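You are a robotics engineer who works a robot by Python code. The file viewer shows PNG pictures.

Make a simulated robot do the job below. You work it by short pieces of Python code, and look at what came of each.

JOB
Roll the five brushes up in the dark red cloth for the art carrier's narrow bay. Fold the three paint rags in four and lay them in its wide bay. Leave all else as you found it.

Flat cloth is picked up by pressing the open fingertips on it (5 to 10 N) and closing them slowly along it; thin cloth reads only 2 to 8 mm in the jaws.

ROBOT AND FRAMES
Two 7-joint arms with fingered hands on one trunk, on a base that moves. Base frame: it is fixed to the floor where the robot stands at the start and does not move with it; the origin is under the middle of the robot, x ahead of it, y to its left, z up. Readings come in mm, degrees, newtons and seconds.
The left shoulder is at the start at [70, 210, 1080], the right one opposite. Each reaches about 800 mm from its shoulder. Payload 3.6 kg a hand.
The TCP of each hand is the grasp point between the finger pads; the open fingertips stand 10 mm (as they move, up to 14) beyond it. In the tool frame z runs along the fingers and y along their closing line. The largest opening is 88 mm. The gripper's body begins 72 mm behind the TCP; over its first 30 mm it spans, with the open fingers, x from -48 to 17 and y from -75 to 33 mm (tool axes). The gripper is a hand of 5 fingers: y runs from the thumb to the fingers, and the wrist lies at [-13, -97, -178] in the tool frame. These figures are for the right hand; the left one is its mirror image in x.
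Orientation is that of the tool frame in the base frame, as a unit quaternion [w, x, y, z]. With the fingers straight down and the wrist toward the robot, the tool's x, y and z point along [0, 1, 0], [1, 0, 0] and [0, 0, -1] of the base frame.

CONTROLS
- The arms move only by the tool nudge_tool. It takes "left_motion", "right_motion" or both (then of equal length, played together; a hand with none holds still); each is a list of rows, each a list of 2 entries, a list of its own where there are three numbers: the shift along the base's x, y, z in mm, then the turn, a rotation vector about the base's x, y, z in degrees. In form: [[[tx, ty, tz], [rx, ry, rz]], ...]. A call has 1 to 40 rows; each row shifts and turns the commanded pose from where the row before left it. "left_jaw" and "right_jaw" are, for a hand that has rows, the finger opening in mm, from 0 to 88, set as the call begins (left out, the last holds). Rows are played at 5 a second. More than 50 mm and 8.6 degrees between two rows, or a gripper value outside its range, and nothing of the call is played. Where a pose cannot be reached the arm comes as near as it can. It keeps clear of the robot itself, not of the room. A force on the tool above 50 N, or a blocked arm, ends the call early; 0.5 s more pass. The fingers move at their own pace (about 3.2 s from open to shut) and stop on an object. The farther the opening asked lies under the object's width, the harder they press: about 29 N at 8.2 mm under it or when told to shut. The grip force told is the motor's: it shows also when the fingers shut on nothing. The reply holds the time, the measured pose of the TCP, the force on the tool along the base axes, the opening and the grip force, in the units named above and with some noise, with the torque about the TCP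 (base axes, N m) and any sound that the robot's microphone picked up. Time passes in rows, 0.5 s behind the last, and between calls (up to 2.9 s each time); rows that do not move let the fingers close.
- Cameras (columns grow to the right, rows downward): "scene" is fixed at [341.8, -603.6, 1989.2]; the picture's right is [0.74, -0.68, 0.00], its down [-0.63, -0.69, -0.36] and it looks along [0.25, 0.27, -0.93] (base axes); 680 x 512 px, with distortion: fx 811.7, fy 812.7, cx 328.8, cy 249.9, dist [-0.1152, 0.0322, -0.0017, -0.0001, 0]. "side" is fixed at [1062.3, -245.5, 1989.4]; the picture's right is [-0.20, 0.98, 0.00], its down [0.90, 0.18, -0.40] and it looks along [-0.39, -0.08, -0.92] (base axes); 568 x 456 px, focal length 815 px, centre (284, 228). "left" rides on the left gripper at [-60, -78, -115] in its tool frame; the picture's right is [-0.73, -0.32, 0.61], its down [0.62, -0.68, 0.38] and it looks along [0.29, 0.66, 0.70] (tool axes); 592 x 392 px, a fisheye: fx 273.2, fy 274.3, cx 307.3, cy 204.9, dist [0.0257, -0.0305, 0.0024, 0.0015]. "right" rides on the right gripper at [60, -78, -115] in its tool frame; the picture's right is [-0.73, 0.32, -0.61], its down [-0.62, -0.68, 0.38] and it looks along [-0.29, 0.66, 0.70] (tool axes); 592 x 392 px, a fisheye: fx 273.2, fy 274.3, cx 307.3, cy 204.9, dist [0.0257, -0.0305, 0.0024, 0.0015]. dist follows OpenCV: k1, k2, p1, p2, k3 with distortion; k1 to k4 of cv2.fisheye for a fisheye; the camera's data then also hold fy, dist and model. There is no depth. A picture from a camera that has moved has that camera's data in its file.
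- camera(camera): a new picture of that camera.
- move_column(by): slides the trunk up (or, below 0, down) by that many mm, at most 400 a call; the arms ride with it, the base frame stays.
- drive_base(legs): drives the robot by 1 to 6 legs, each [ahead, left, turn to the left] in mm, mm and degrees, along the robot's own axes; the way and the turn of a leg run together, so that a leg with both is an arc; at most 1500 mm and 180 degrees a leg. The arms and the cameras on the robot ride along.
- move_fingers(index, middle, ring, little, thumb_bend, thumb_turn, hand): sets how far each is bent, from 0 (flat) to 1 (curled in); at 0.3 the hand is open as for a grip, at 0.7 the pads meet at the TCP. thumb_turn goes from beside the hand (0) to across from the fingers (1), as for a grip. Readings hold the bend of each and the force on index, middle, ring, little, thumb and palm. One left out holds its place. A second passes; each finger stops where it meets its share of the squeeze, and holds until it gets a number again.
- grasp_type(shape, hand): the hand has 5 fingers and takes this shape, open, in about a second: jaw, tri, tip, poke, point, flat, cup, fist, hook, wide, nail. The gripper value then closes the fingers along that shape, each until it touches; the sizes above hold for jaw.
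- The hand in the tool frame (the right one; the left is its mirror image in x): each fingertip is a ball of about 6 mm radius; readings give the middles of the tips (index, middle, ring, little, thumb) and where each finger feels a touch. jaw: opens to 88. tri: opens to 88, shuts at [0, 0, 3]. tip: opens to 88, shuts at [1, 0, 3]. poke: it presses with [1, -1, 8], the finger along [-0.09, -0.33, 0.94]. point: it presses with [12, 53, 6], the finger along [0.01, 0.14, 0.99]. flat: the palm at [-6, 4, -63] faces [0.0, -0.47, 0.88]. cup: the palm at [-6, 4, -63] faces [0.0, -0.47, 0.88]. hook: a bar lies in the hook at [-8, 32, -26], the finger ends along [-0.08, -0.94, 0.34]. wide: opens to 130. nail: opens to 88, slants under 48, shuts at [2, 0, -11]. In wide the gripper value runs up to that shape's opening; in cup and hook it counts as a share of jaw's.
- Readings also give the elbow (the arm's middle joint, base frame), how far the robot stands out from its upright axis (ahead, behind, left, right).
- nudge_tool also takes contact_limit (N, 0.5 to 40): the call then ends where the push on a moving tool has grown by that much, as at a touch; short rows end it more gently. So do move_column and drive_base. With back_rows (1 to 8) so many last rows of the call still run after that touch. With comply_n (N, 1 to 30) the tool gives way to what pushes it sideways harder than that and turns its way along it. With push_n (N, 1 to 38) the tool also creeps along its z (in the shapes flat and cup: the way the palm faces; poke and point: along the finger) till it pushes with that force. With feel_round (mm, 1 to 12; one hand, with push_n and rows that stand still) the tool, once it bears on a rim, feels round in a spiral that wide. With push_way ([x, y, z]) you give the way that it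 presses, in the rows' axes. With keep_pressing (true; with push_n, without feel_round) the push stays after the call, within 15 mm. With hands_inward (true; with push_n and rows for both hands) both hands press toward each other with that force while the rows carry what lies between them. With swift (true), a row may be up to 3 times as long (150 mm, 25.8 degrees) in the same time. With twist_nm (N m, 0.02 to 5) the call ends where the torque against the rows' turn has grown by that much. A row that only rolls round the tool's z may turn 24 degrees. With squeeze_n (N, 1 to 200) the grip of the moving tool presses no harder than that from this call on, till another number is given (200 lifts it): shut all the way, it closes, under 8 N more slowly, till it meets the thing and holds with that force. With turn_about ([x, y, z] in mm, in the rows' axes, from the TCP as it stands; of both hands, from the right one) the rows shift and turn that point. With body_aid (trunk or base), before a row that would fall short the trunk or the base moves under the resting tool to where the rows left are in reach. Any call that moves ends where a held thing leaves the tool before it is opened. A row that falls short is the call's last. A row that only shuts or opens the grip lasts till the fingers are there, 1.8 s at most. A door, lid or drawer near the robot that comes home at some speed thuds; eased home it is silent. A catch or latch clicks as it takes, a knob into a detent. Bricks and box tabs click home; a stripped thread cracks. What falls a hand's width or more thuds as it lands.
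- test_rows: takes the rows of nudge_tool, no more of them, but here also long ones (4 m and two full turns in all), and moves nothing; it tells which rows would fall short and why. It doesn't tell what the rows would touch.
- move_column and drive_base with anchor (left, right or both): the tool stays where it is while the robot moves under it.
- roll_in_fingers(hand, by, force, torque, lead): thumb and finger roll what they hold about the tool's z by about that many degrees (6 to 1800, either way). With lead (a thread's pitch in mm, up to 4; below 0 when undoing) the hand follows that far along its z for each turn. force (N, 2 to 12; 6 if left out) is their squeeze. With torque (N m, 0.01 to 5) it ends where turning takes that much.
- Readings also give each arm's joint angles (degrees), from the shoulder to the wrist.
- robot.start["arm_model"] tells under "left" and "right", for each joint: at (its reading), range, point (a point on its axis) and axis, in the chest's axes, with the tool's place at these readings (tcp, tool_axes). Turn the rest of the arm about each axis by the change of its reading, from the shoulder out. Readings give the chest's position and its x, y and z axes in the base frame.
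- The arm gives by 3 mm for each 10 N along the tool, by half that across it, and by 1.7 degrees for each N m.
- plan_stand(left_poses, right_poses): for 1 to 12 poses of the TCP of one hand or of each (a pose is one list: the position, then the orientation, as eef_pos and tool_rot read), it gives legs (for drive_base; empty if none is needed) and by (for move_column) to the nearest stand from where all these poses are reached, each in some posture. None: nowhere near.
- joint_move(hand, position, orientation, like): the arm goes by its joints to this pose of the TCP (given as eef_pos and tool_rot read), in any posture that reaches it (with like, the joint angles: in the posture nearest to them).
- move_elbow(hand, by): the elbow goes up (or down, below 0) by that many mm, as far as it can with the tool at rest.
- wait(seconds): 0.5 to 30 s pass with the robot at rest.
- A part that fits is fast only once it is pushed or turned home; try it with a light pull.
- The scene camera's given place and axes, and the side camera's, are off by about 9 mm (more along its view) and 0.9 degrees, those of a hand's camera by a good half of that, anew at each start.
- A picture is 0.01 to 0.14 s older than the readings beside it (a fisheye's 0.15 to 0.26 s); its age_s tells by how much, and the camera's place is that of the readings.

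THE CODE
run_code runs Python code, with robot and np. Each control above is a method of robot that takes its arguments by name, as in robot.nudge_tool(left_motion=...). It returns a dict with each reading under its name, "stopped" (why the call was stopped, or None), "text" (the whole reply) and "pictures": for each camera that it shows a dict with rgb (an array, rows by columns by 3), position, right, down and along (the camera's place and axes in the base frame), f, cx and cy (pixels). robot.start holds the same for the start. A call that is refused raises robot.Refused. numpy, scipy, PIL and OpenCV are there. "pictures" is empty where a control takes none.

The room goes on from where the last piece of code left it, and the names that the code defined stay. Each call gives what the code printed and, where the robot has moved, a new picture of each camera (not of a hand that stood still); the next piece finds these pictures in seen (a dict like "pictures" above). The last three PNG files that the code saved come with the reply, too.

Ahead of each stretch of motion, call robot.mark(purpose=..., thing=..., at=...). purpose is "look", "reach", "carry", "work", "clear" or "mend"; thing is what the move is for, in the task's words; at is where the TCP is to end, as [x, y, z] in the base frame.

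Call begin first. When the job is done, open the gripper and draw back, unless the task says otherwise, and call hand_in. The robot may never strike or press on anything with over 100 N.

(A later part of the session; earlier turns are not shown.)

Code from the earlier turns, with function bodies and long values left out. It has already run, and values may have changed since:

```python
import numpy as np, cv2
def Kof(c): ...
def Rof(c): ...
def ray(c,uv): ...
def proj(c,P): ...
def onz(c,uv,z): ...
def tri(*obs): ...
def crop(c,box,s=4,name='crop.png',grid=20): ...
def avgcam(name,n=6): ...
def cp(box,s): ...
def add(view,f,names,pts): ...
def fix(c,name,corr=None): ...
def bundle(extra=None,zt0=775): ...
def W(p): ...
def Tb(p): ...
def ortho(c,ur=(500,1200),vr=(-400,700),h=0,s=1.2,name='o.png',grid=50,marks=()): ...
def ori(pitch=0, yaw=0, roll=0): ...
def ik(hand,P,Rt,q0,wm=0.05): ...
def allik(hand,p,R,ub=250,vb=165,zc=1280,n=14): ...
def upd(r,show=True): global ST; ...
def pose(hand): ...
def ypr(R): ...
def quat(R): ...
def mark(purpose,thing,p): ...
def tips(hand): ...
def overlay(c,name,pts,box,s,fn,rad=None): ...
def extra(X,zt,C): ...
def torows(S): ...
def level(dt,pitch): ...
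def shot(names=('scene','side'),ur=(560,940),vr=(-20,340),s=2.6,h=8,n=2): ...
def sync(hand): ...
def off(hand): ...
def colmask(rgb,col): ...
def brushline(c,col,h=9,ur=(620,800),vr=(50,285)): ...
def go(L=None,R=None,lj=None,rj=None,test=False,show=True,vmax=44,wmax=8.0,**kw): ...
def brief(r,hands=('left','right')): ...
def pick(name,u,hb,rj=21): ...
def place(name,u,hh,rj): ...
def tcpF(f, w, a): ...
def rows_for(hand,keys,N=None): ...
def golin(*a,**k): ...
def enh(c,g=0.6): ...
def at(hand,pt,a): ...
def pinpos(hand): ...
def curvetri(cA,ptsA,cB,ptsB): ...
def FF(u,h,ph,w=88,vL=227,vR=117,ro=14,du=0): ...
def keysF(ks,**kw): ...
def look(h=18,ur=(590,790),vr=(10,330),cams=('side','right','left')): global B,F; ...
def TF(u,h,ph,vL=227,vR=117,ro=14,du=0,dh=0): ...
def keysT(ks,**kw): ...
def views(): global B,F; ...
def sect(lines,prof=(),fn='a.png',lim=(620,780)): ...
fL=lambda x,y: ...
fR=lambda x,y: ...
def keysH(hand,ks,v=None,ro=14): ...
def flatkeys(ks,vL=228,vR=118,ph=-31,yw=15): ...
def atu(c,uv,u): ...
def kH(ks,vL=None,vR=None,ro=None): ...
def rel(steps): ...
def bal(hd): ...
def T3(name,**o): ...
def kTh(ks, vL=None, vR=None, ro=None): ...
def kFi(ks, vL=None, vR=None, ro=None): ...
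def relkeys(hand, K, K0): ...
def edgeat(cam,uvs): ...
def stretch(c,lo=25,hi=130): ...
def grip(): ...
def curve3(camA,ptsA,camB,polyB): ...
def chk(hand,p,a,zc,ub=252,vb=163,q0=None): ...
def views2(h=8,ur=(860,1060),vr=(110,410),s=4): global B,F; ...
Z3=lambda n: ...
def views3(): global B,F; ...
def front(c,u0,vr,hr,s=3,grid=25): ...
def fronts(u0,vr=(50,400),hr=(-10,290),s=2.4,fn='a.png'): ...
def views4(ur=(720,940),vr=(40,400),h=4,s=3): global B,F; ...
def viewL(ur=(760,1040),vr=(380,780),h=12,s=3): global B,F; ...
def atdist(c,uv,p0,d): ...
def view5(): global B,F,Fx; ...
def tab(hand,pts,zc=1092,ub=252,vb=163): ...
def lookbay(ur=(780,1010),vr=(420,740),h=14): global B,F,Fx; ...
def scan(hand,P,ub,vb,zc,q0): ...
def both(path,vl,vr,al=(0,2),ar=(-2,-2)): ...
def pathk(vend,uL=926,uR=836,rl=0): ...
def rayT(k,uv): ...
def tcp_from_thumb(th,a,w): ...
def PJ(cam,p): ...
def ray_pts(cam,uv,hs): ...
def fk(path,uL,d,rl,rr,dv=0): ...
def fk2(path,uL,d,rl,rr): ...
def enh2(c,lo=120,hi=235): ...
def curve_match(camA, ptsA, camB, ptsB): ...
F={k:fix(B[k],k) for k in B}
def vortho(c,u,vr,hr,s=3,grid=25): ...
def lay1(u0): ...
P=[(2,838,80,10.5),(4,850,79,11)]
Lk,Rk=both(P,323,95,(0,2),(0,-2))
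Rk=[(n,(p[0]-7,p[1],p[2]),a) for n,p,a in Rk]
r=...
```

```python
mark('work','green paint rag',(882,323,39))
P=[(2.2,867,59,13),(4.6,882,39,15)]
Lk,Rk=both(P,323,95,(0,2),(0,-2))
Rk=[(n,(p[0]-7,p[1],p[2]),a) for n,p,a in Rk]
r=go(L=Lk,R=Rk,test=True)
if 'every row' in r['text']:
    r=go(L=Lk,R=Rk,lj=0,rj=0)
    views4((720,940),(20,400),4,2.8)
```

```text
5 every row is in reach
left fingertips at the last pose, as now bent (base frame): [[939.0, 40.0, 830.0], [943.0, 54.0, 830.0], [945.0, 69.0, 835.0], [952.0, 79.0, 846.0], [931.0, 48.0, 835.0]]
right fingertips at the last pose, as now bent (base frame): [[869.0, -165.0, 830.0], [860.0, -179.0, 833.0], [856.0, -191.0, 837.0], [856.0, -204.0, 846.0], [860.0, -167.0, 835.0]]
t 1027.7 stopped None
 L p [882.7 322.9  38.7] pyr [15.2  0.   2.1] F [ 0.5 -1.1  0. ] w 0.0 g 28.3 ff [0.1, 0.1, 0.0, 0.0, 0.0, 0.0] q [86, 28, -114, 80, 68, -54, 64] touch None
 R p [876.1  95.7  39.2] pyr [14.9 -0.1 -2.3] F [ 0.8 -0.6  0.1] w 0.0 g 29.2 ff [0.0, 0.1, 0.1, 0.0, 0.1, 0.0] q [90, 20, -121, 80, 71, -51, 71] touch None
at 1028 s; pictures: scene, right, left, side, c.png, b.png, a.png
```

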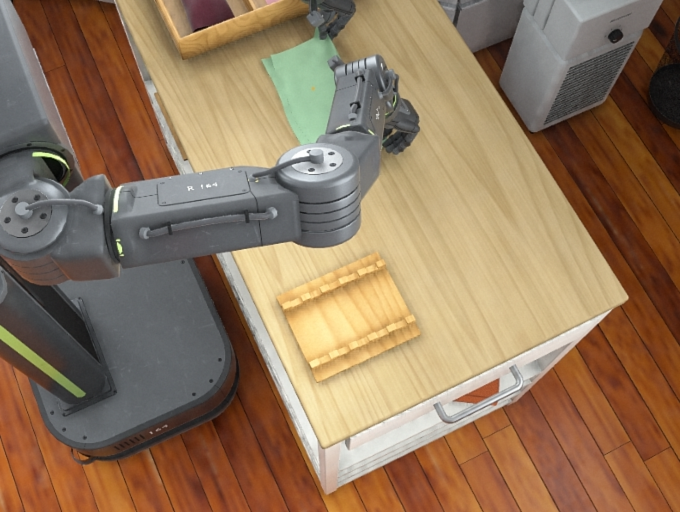

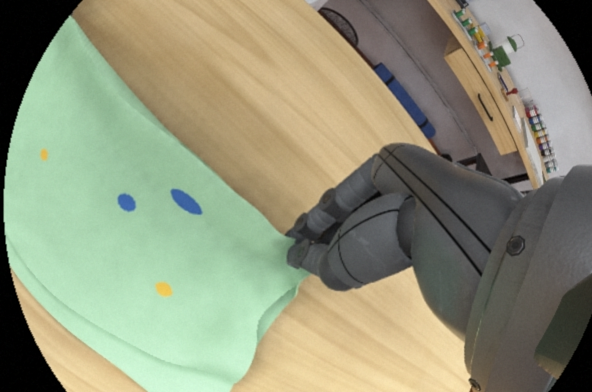

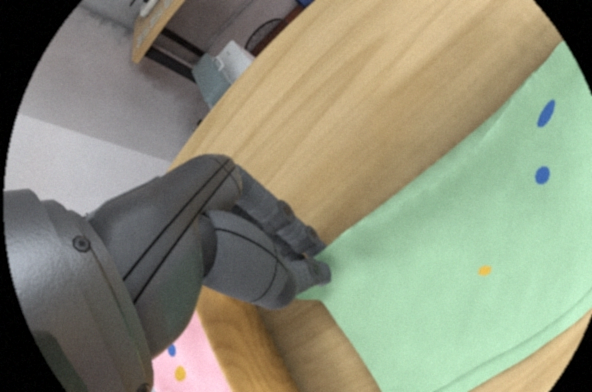

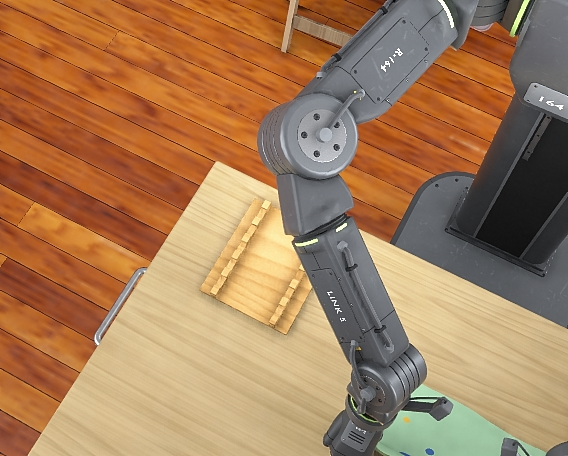

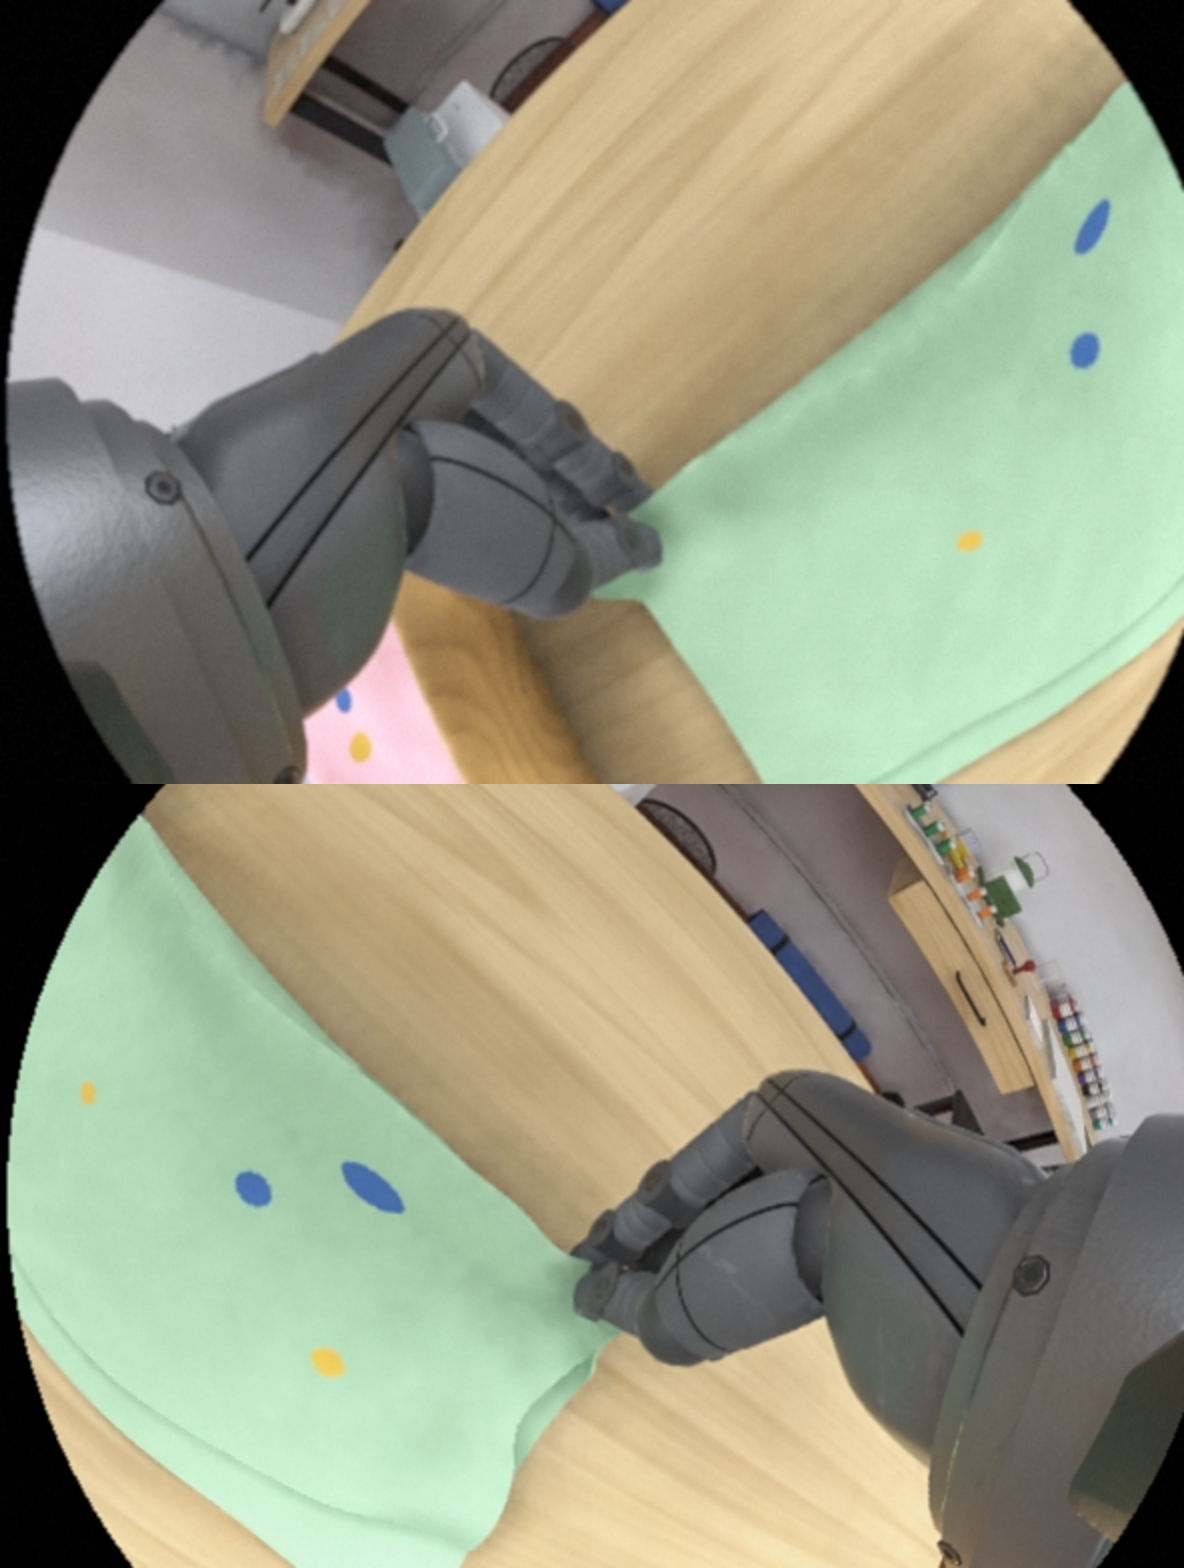

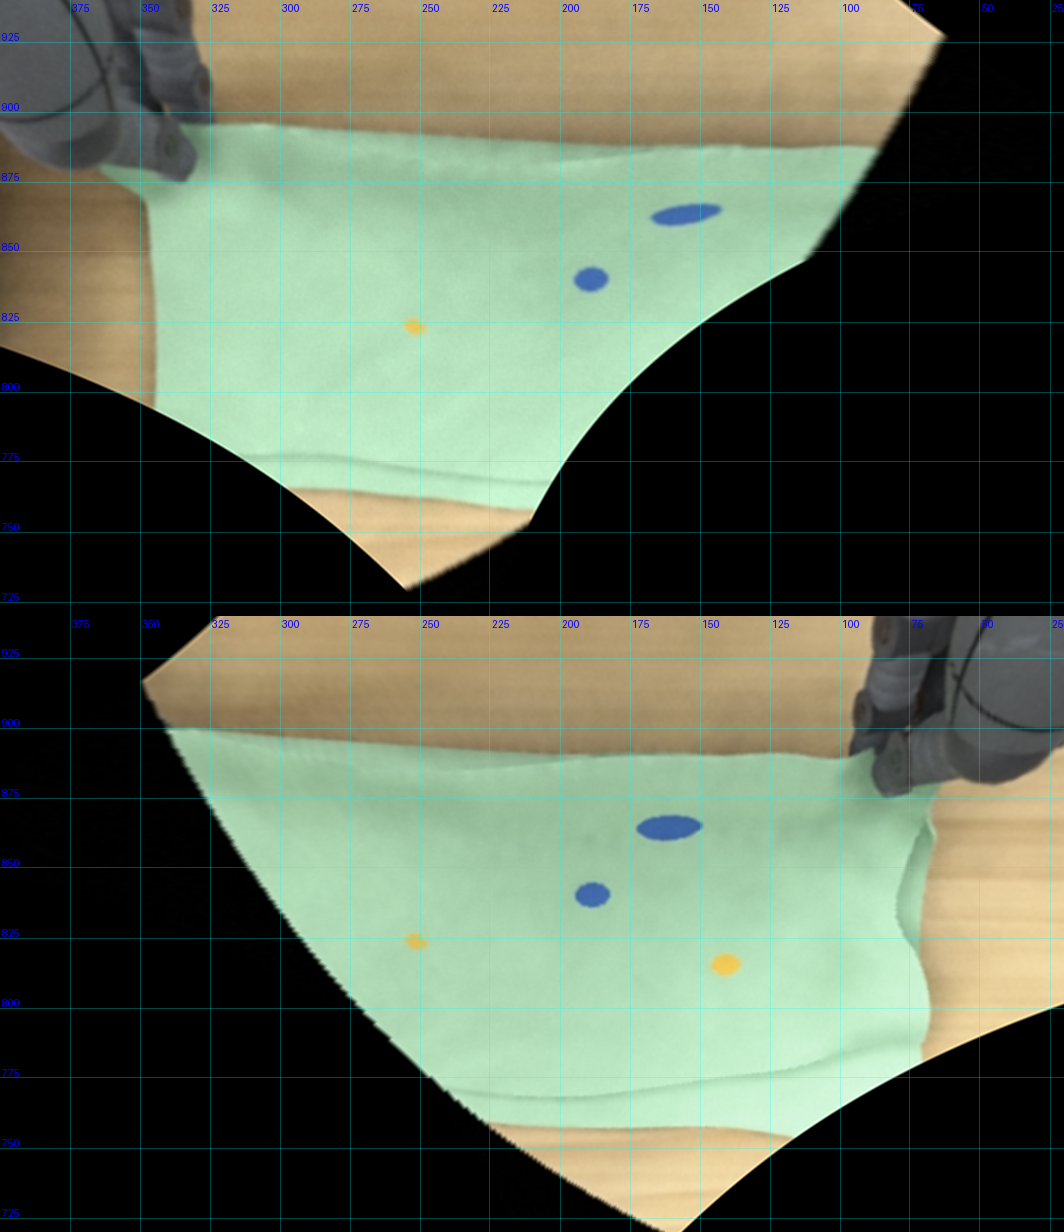

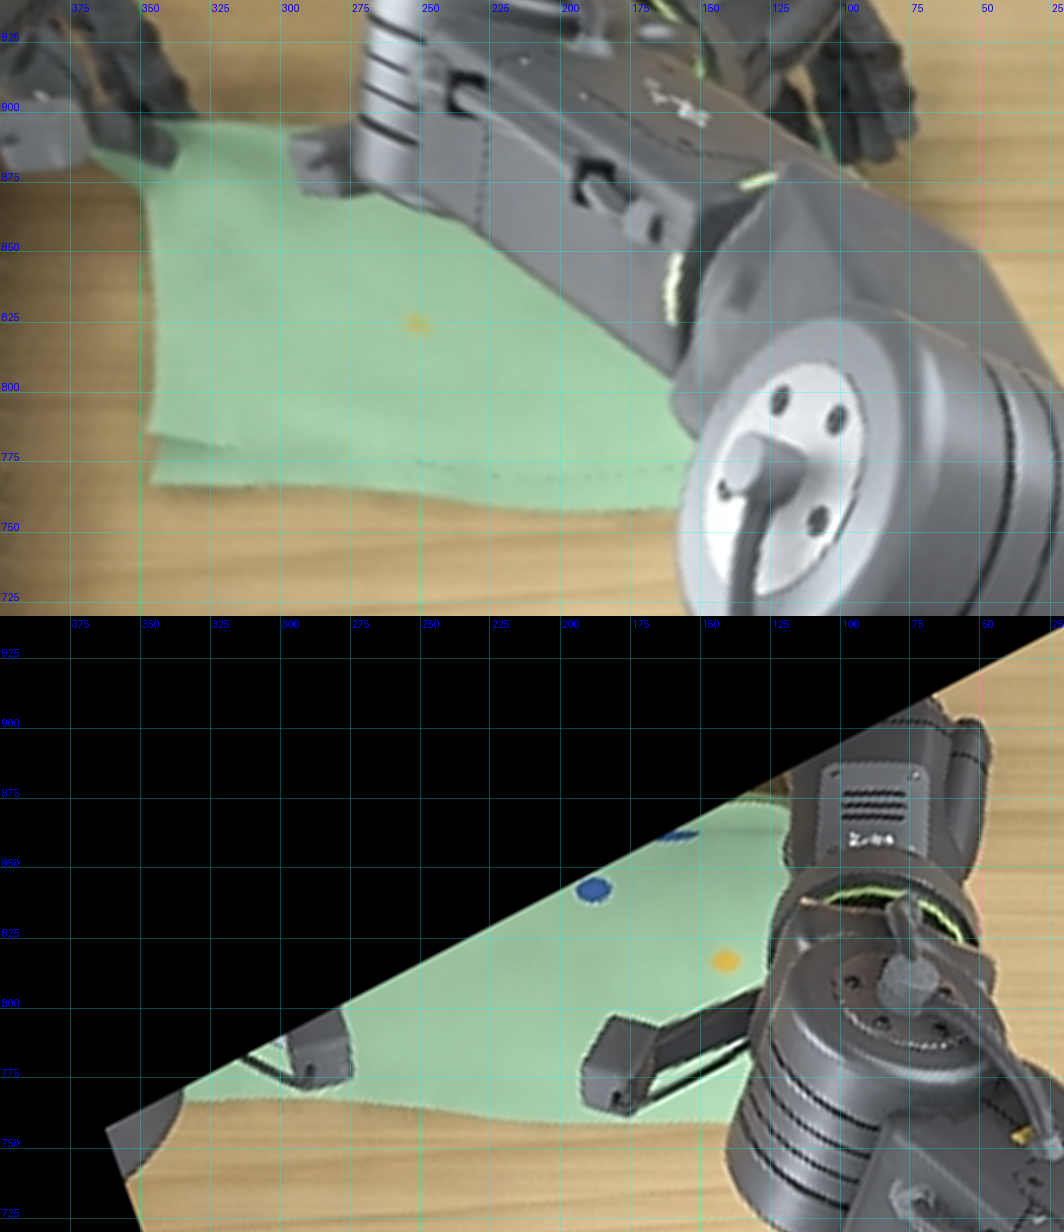

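```python
mark('mend','green paint rag',(768,99,113))
Lk=[(2.2,(866,323,58),(13,0,2)),(4.6,(846,323,77),(11,-3,2)),(7.5,(815,323,101),(7,-7,2))]
Rk=[(2.2,(850,96,60),(12,0,-2)),(4.6,(815,97.5,85),(9,-3,-2)),(7.5,(769,100,113),(5,-7,-2))]
r=go(L=Lk,R=Rk,test=True)
if 'every row' in r['text']:
    r=go(L=Lk,R=Rk,lj=0,rj=0)
    views4((700,880),(20,400),4,2.8)
```

```text
8 every row is in reach
left fingertips at the last pose, as now bent (base frame): [[875.0, 61.0, 892.0], [881.0, 74.0, 892.0], [883.0, 88.0, 896.0], [891.0, 98.0, 908.0], [867.0, 69.0, 895.0]]
right fingertips at the last pose, as now bent (base frame): [[771.0, -129.0, 905.0], [760.0, -142.0, 907.0], [753.0, -153.0, 910.0], [751.0, -166.0, 921.0], [762.0, -131.0, 909.0]]
t 1029.8 stopped None
 L p [815.3 323.3 100.4] pyr [ 7.1 -7.   2. ] F [ 0.7 -0.3  0.2] w 0.0 g 29.5 ff [0.1, 0.1, 0.0, 0.1, 0.0, 0.1] q [94, 41, -115, 110, 53, -59, 76] touch None
 R p [769.3 100.1 113.1] pyr [ 5.3 -6.8 -2. ] F [ 0.9 -0.9 -1.5] w 0.0 g 29.0 ff [0.0, 0.0, 0.0, 0.0, 0.0, 0.0] q [102, 30, -122, 119, 53, -71, 107] touch None
at 1031 s; pictures: scene, right, left, side, c.png, b.png, a.png
```

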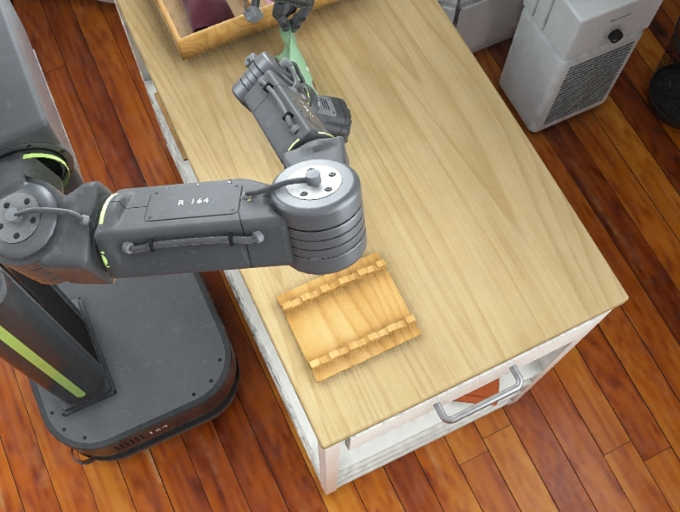

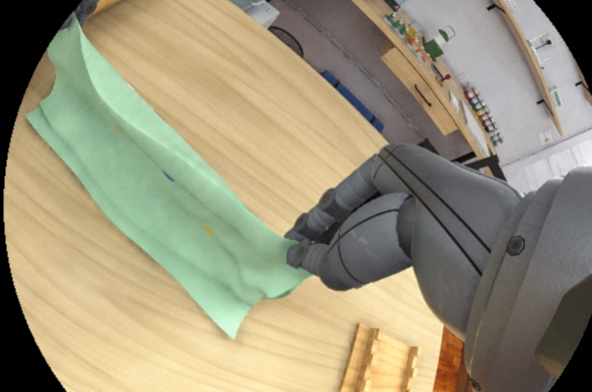

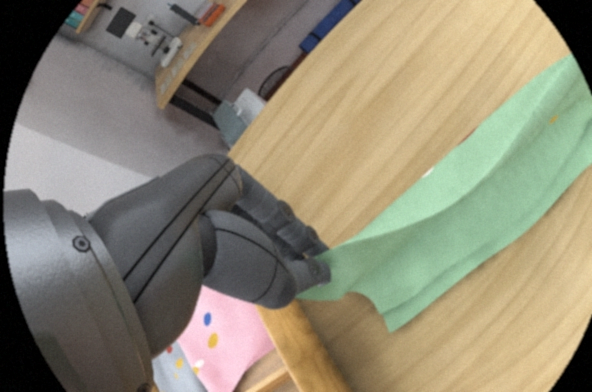

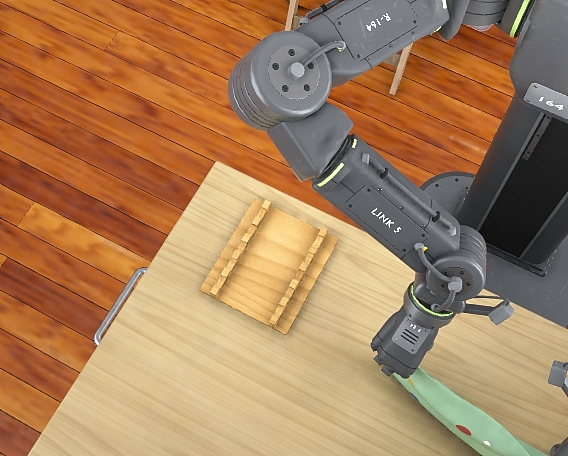

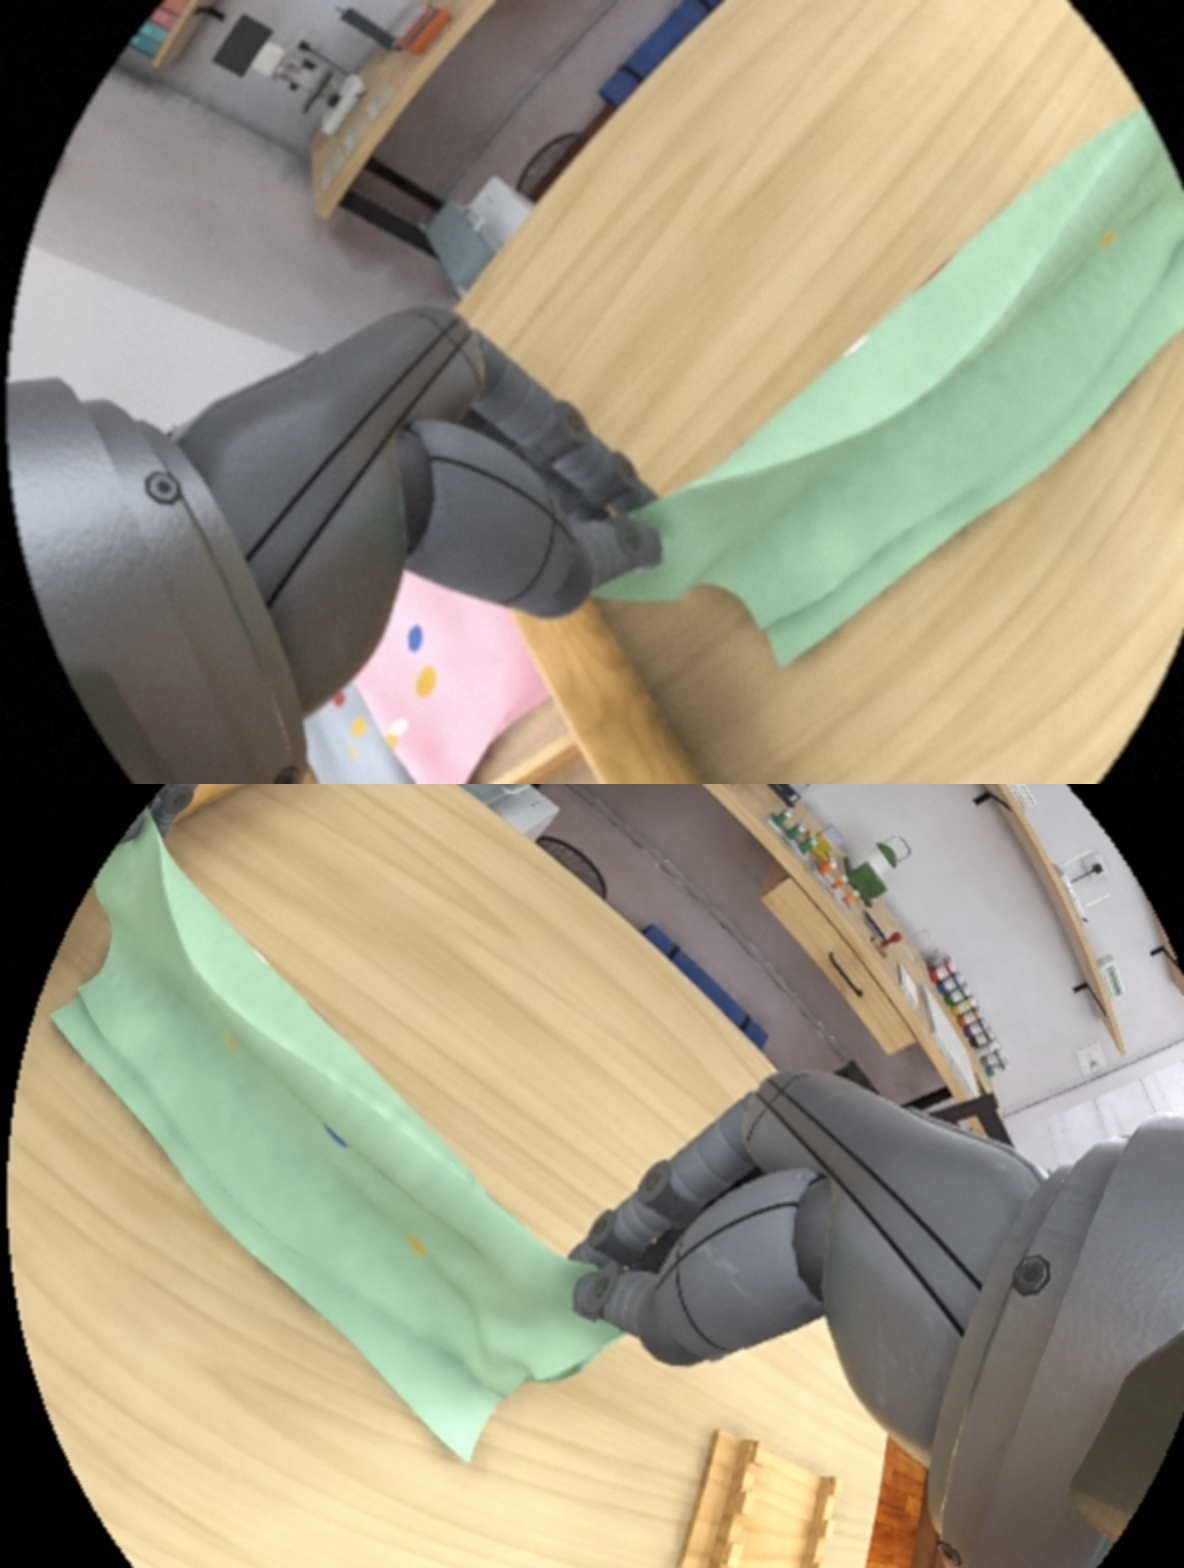

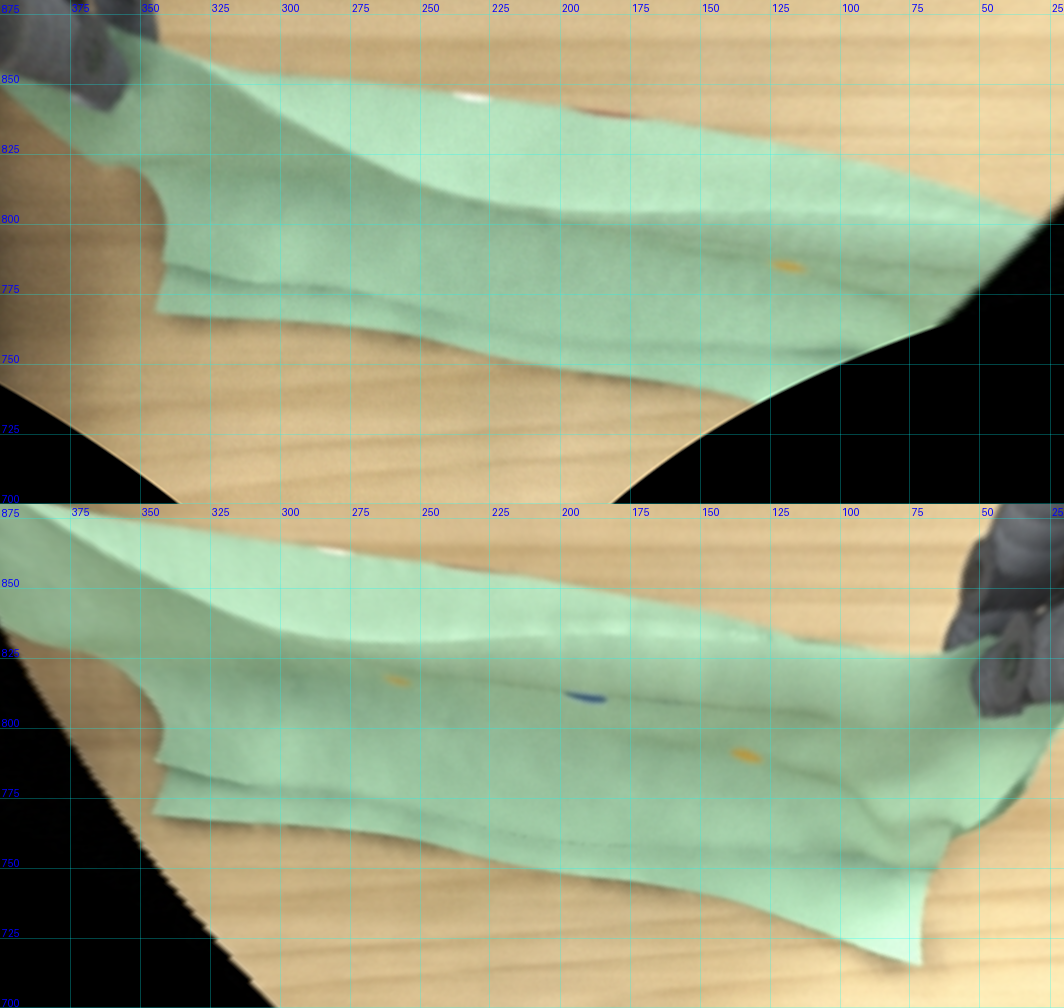

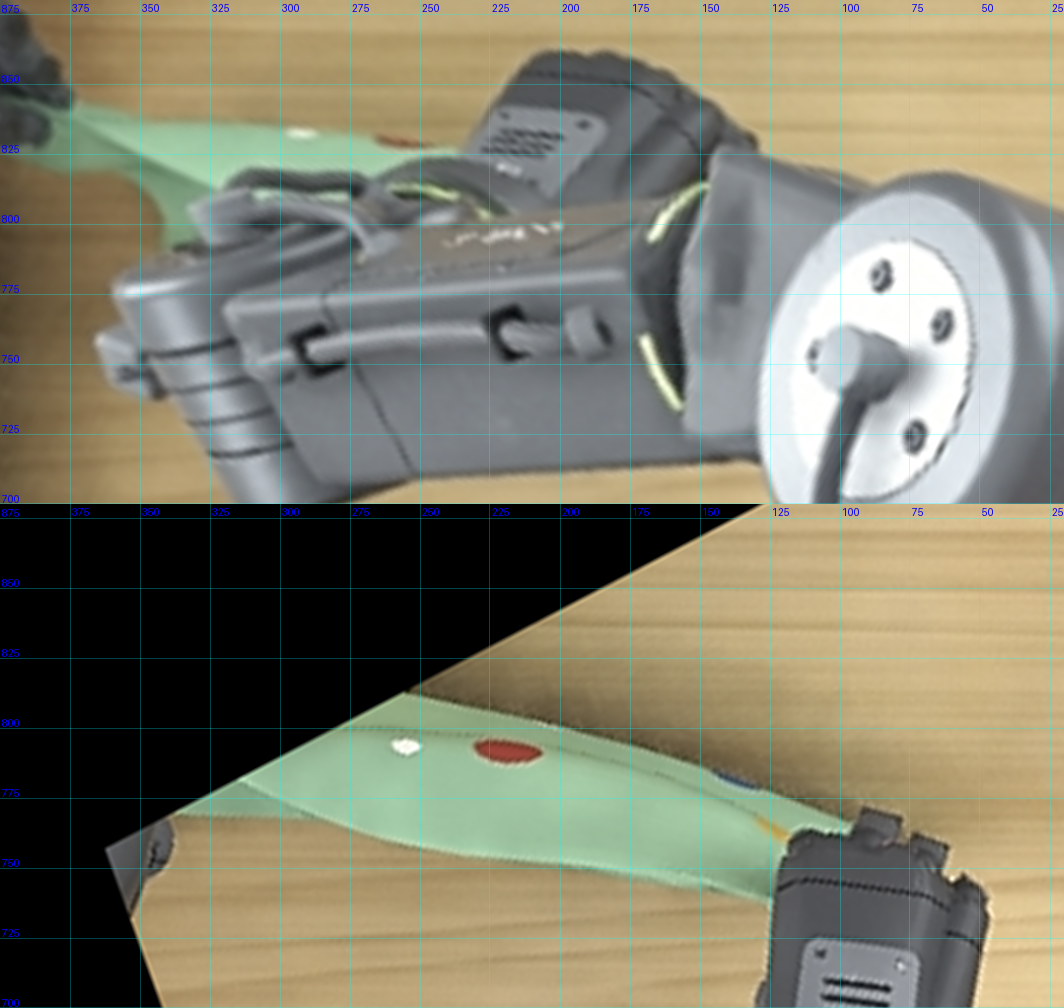

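```python
mark('work','green paint rag',(883,323,39))
Lk=[(1.6,(824,323,95),(8,-8,2)),(3.2,(837,323,86),(9.5,-9,2)),(5,(852,323,75),(11,-10,2)),(7,(868,323,57),(13,-10,2)),(9.5,(883,323,39),(15,-10,2))]
Rk=[(1.6,(778,100,104),(6.5,-8,-2)),(3.2,(792,100,92),(8.5,-9,-2)),(5,(808,100,76),(11,-10,-2)),(7,(825,100,57),(13,-10,-2)),(9.5,(840,100,39),(15,-10,-2))]
r=go(L=Lk,R=Rk,test=True)
if 'every row' in r['text']:
    r=go(L=Lk,R=Rk,lj=0,rj=0)
    views4((690,930),(20,400),4,2.8)
```

```text
10 every row is in reach
left fingertips at the last pose, as now bent (base frame): [[939.0, 41.0, 830.0], [946.0, 53.0, 830.0], [949.0, 67.0, 835.0], [959.0, 76.0, 845.0], [932.0, 49.0, 835.0]]
right fingertips at the last pose, as now bent (base frame): [[838.0, -150.0, 830.0], [827.0, -163.0, 833.0], [820.0, -174.0, 837.0], [818.0, -187.0, 846.0], [829.0, -151.0, 835.0]]
t 1033.7 stopped None
 L p [883.8 323.2  38.3] pyr [ 15.1 -10.1   1.9] F [0.7 0.2 0.2] w 0.0 g 28.4 ff [0.0, 0.1, 0.0, 0.0, 0.0, 0.0] q [87, 29, -115, 80, 71, -49, 52] touch None
 R p [840.6 100.5  39.7] pyr [ 15.1 -10.1  -1.9] F [ 0.5 -0.3 -0.3] w 0.0 g 29.1 ff [0.0, 0.1, 0.0, 0.1, 0.0, 0.1] q [91, 22, -120, 89, 65, -58, 89] touch None
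at 1034 s; pictures: scene, right, left, side, c.png, b.png, a.png
```

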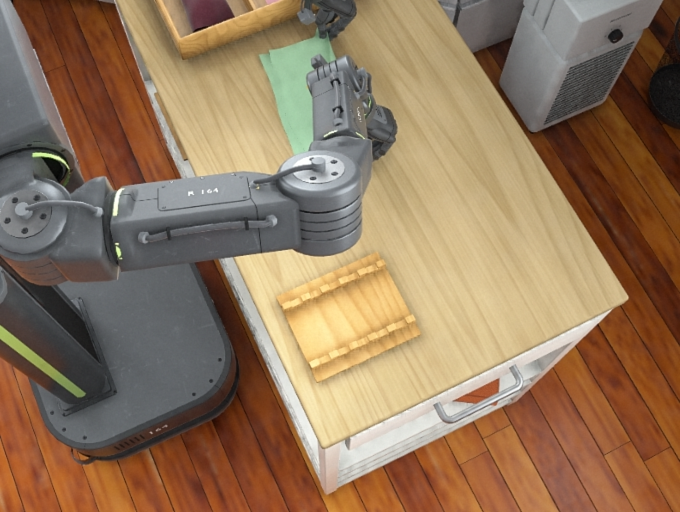

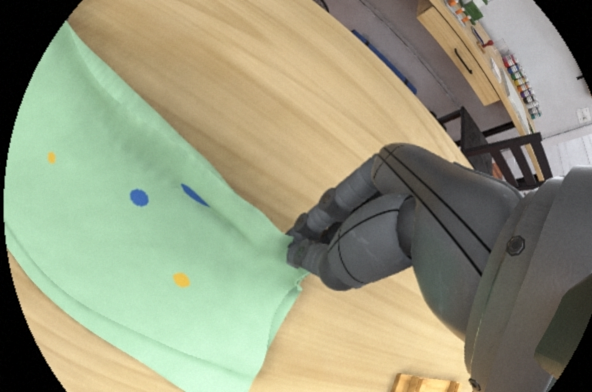

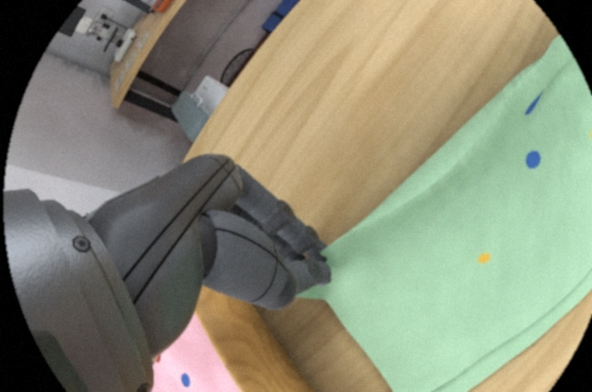

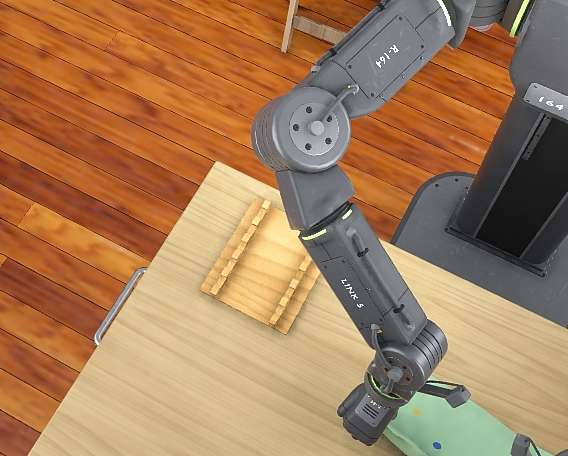

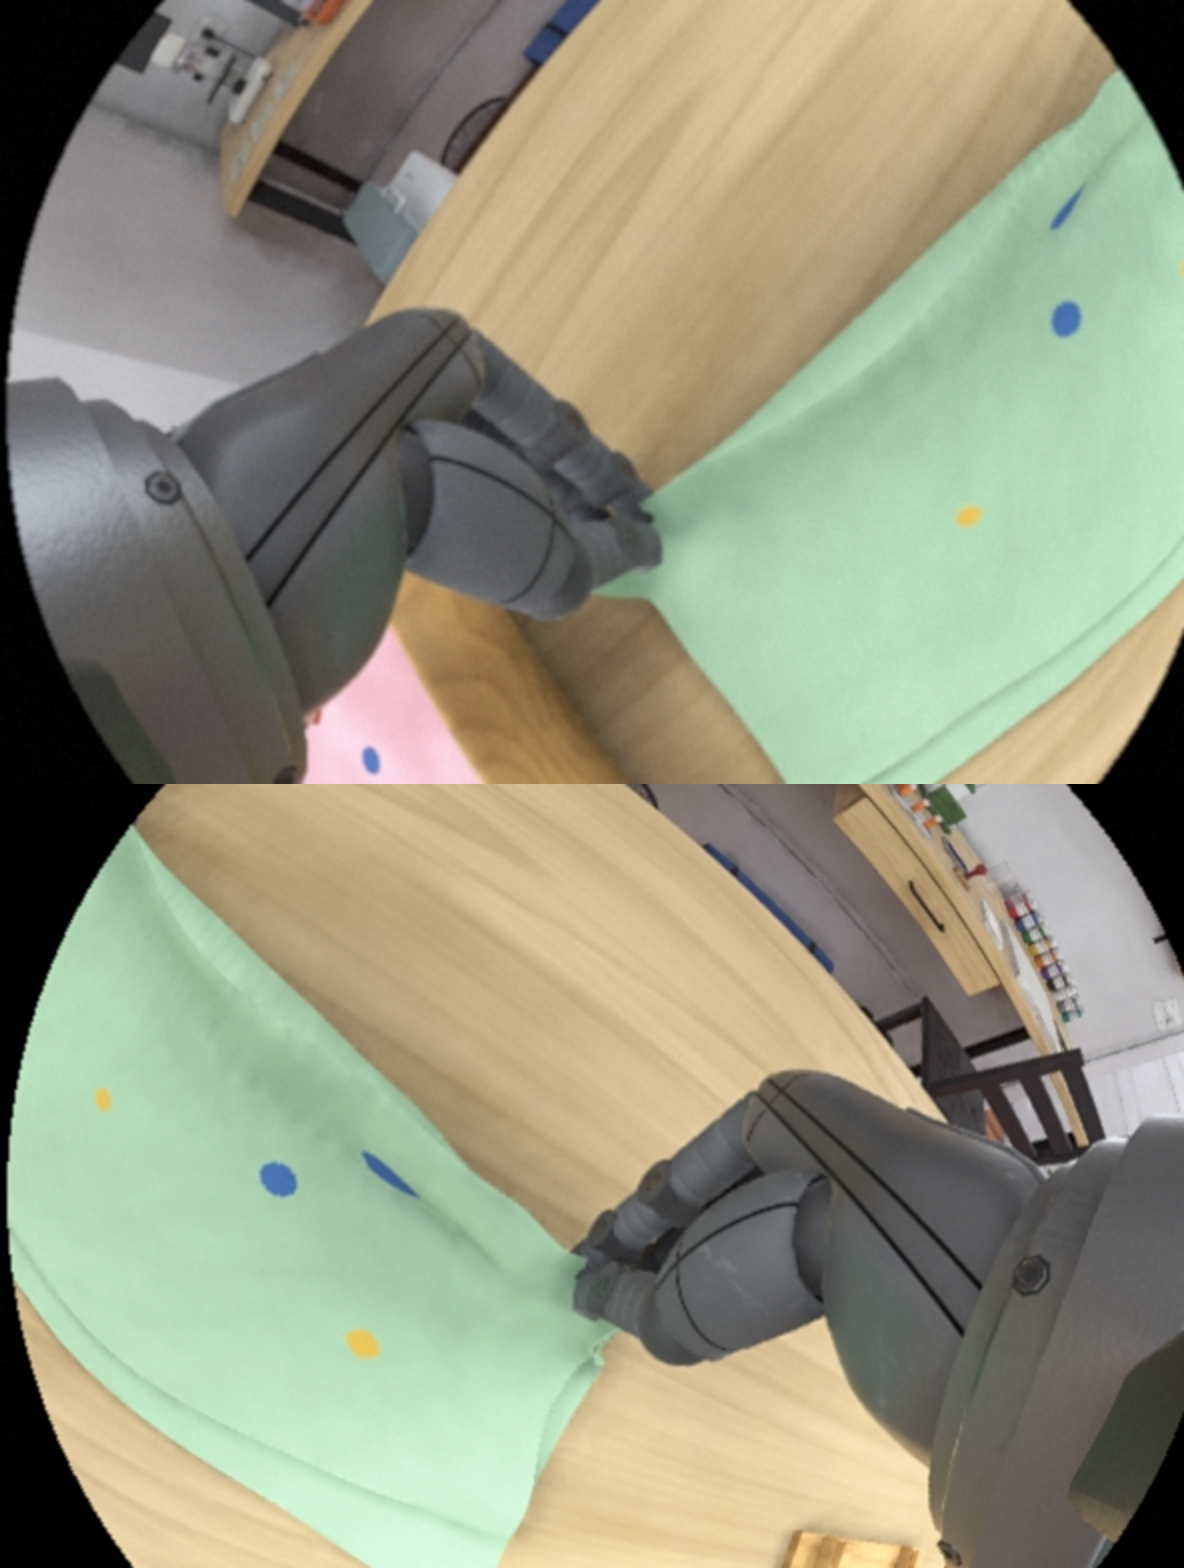

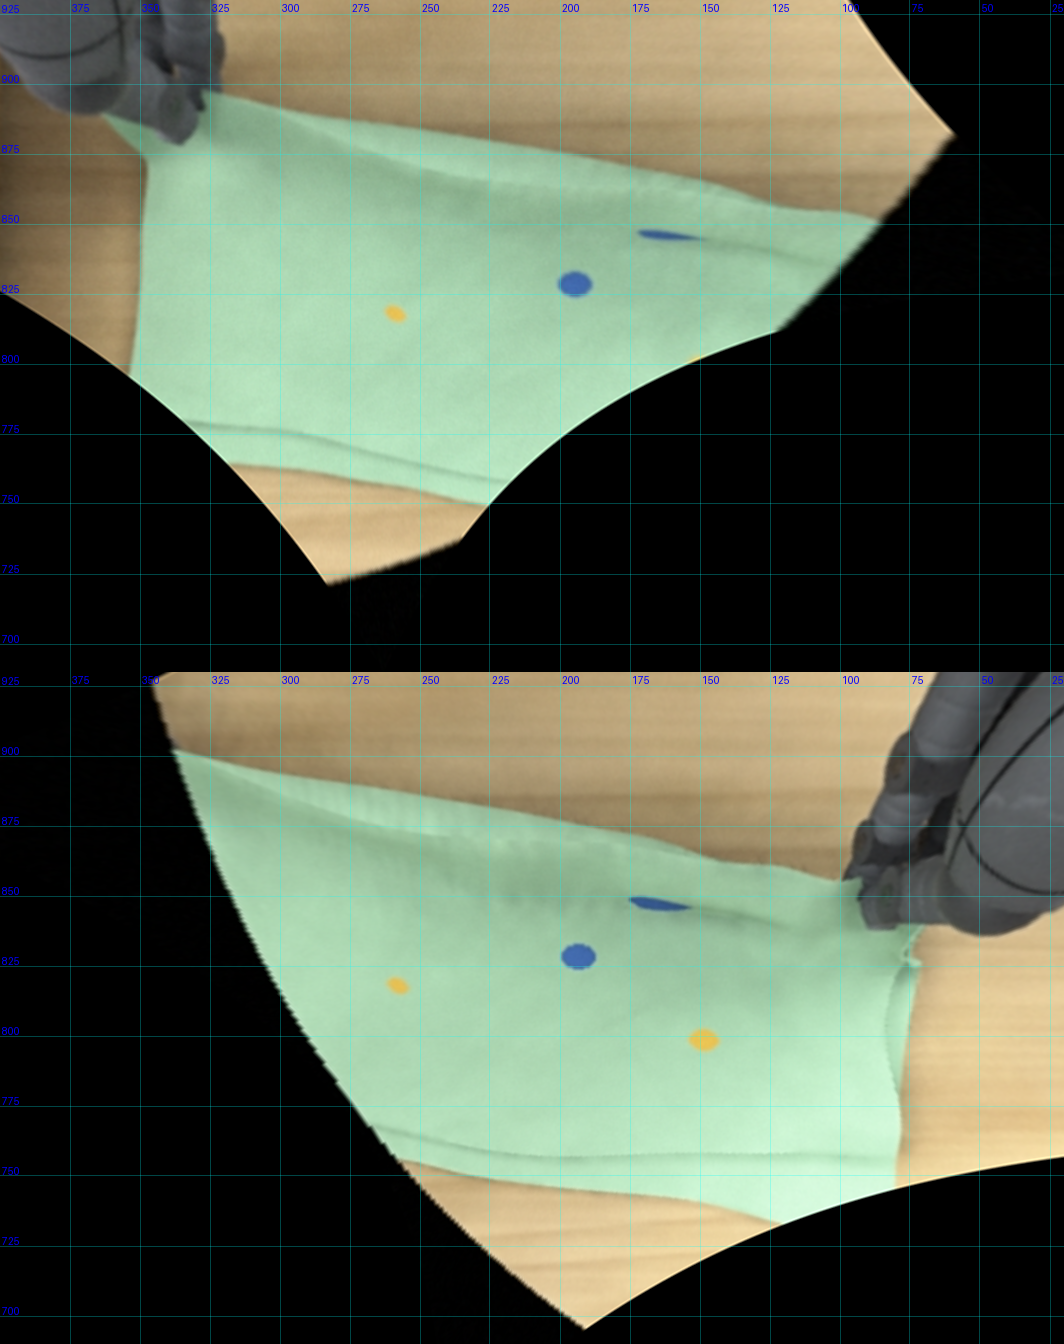

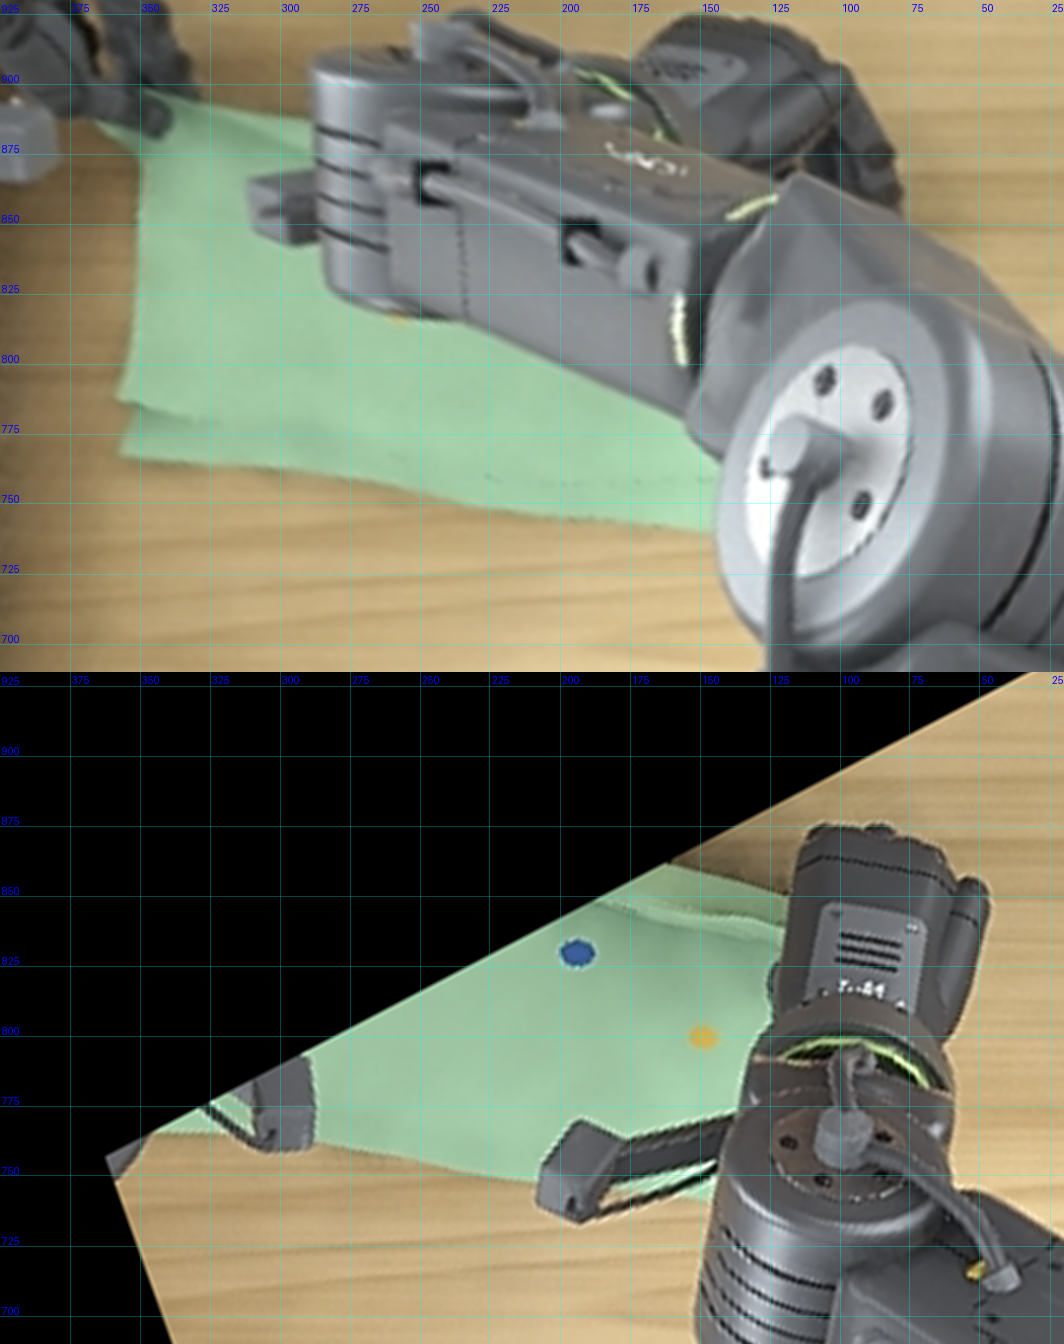

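```python
mark('clear','green paint rag',(900,320,38))
d=np.array([np.cos(np.radians(-10)),np.sin(np.radians(-10))])
rows=Z3(1)+rel([(4*d[0],4*d[1],-0.5),(5*d[0],5*d[1],-0.5),(5*d[0],5*d[1],-0.5),(4*d[0],4*d[1],0)])
r=robot.nudge_tool(left_motion=rows,right_motion=rows,left_jaw=40,right_jaw=40); upd(r); sync('left'); sync('right')
views4((690,930),(20,400),4,2.8)
print(tips('left').round(0)); print(tips('right').round(0))
```

```text
t 1036.0 stopped None
 L p [901.4 320.   36.8] pyr [ 15.3 -10.1   1.9] F [ 1.2 -0.7 -0.2] w 39.8 g 0.0 ff [0.0, 0.0, 0.0, 0.1, 0.0, 0.1] q [86, 26, -115, 73, 75, -48, 48] touch None
 R p [858.2  97.4  37.6] pyr [ 15.1 -10.1  -1.9] F [ 0.5 -0.7 -0.5] w 40.3 g 0.1 ff [0.1, 0.0, 0.1, 0.0, 0.0, 0.0] q [90, 21, -121, 84, 68, -57, 85] touch None
[[924. 311.  27.]
 [928. 324.  27.]
 [931. 338.  31.]
 [937. 351.  40.]
 [875. 325.  40.]]
[[883.  98.  28.]
 [881.  84.  28.]
 [880.  70.  31.]
 [882.  58.  42.]
 [832. 102.  43.]]
at 1036 s; pictures: scene, right, left, side, c.png, b.png, a.png
```

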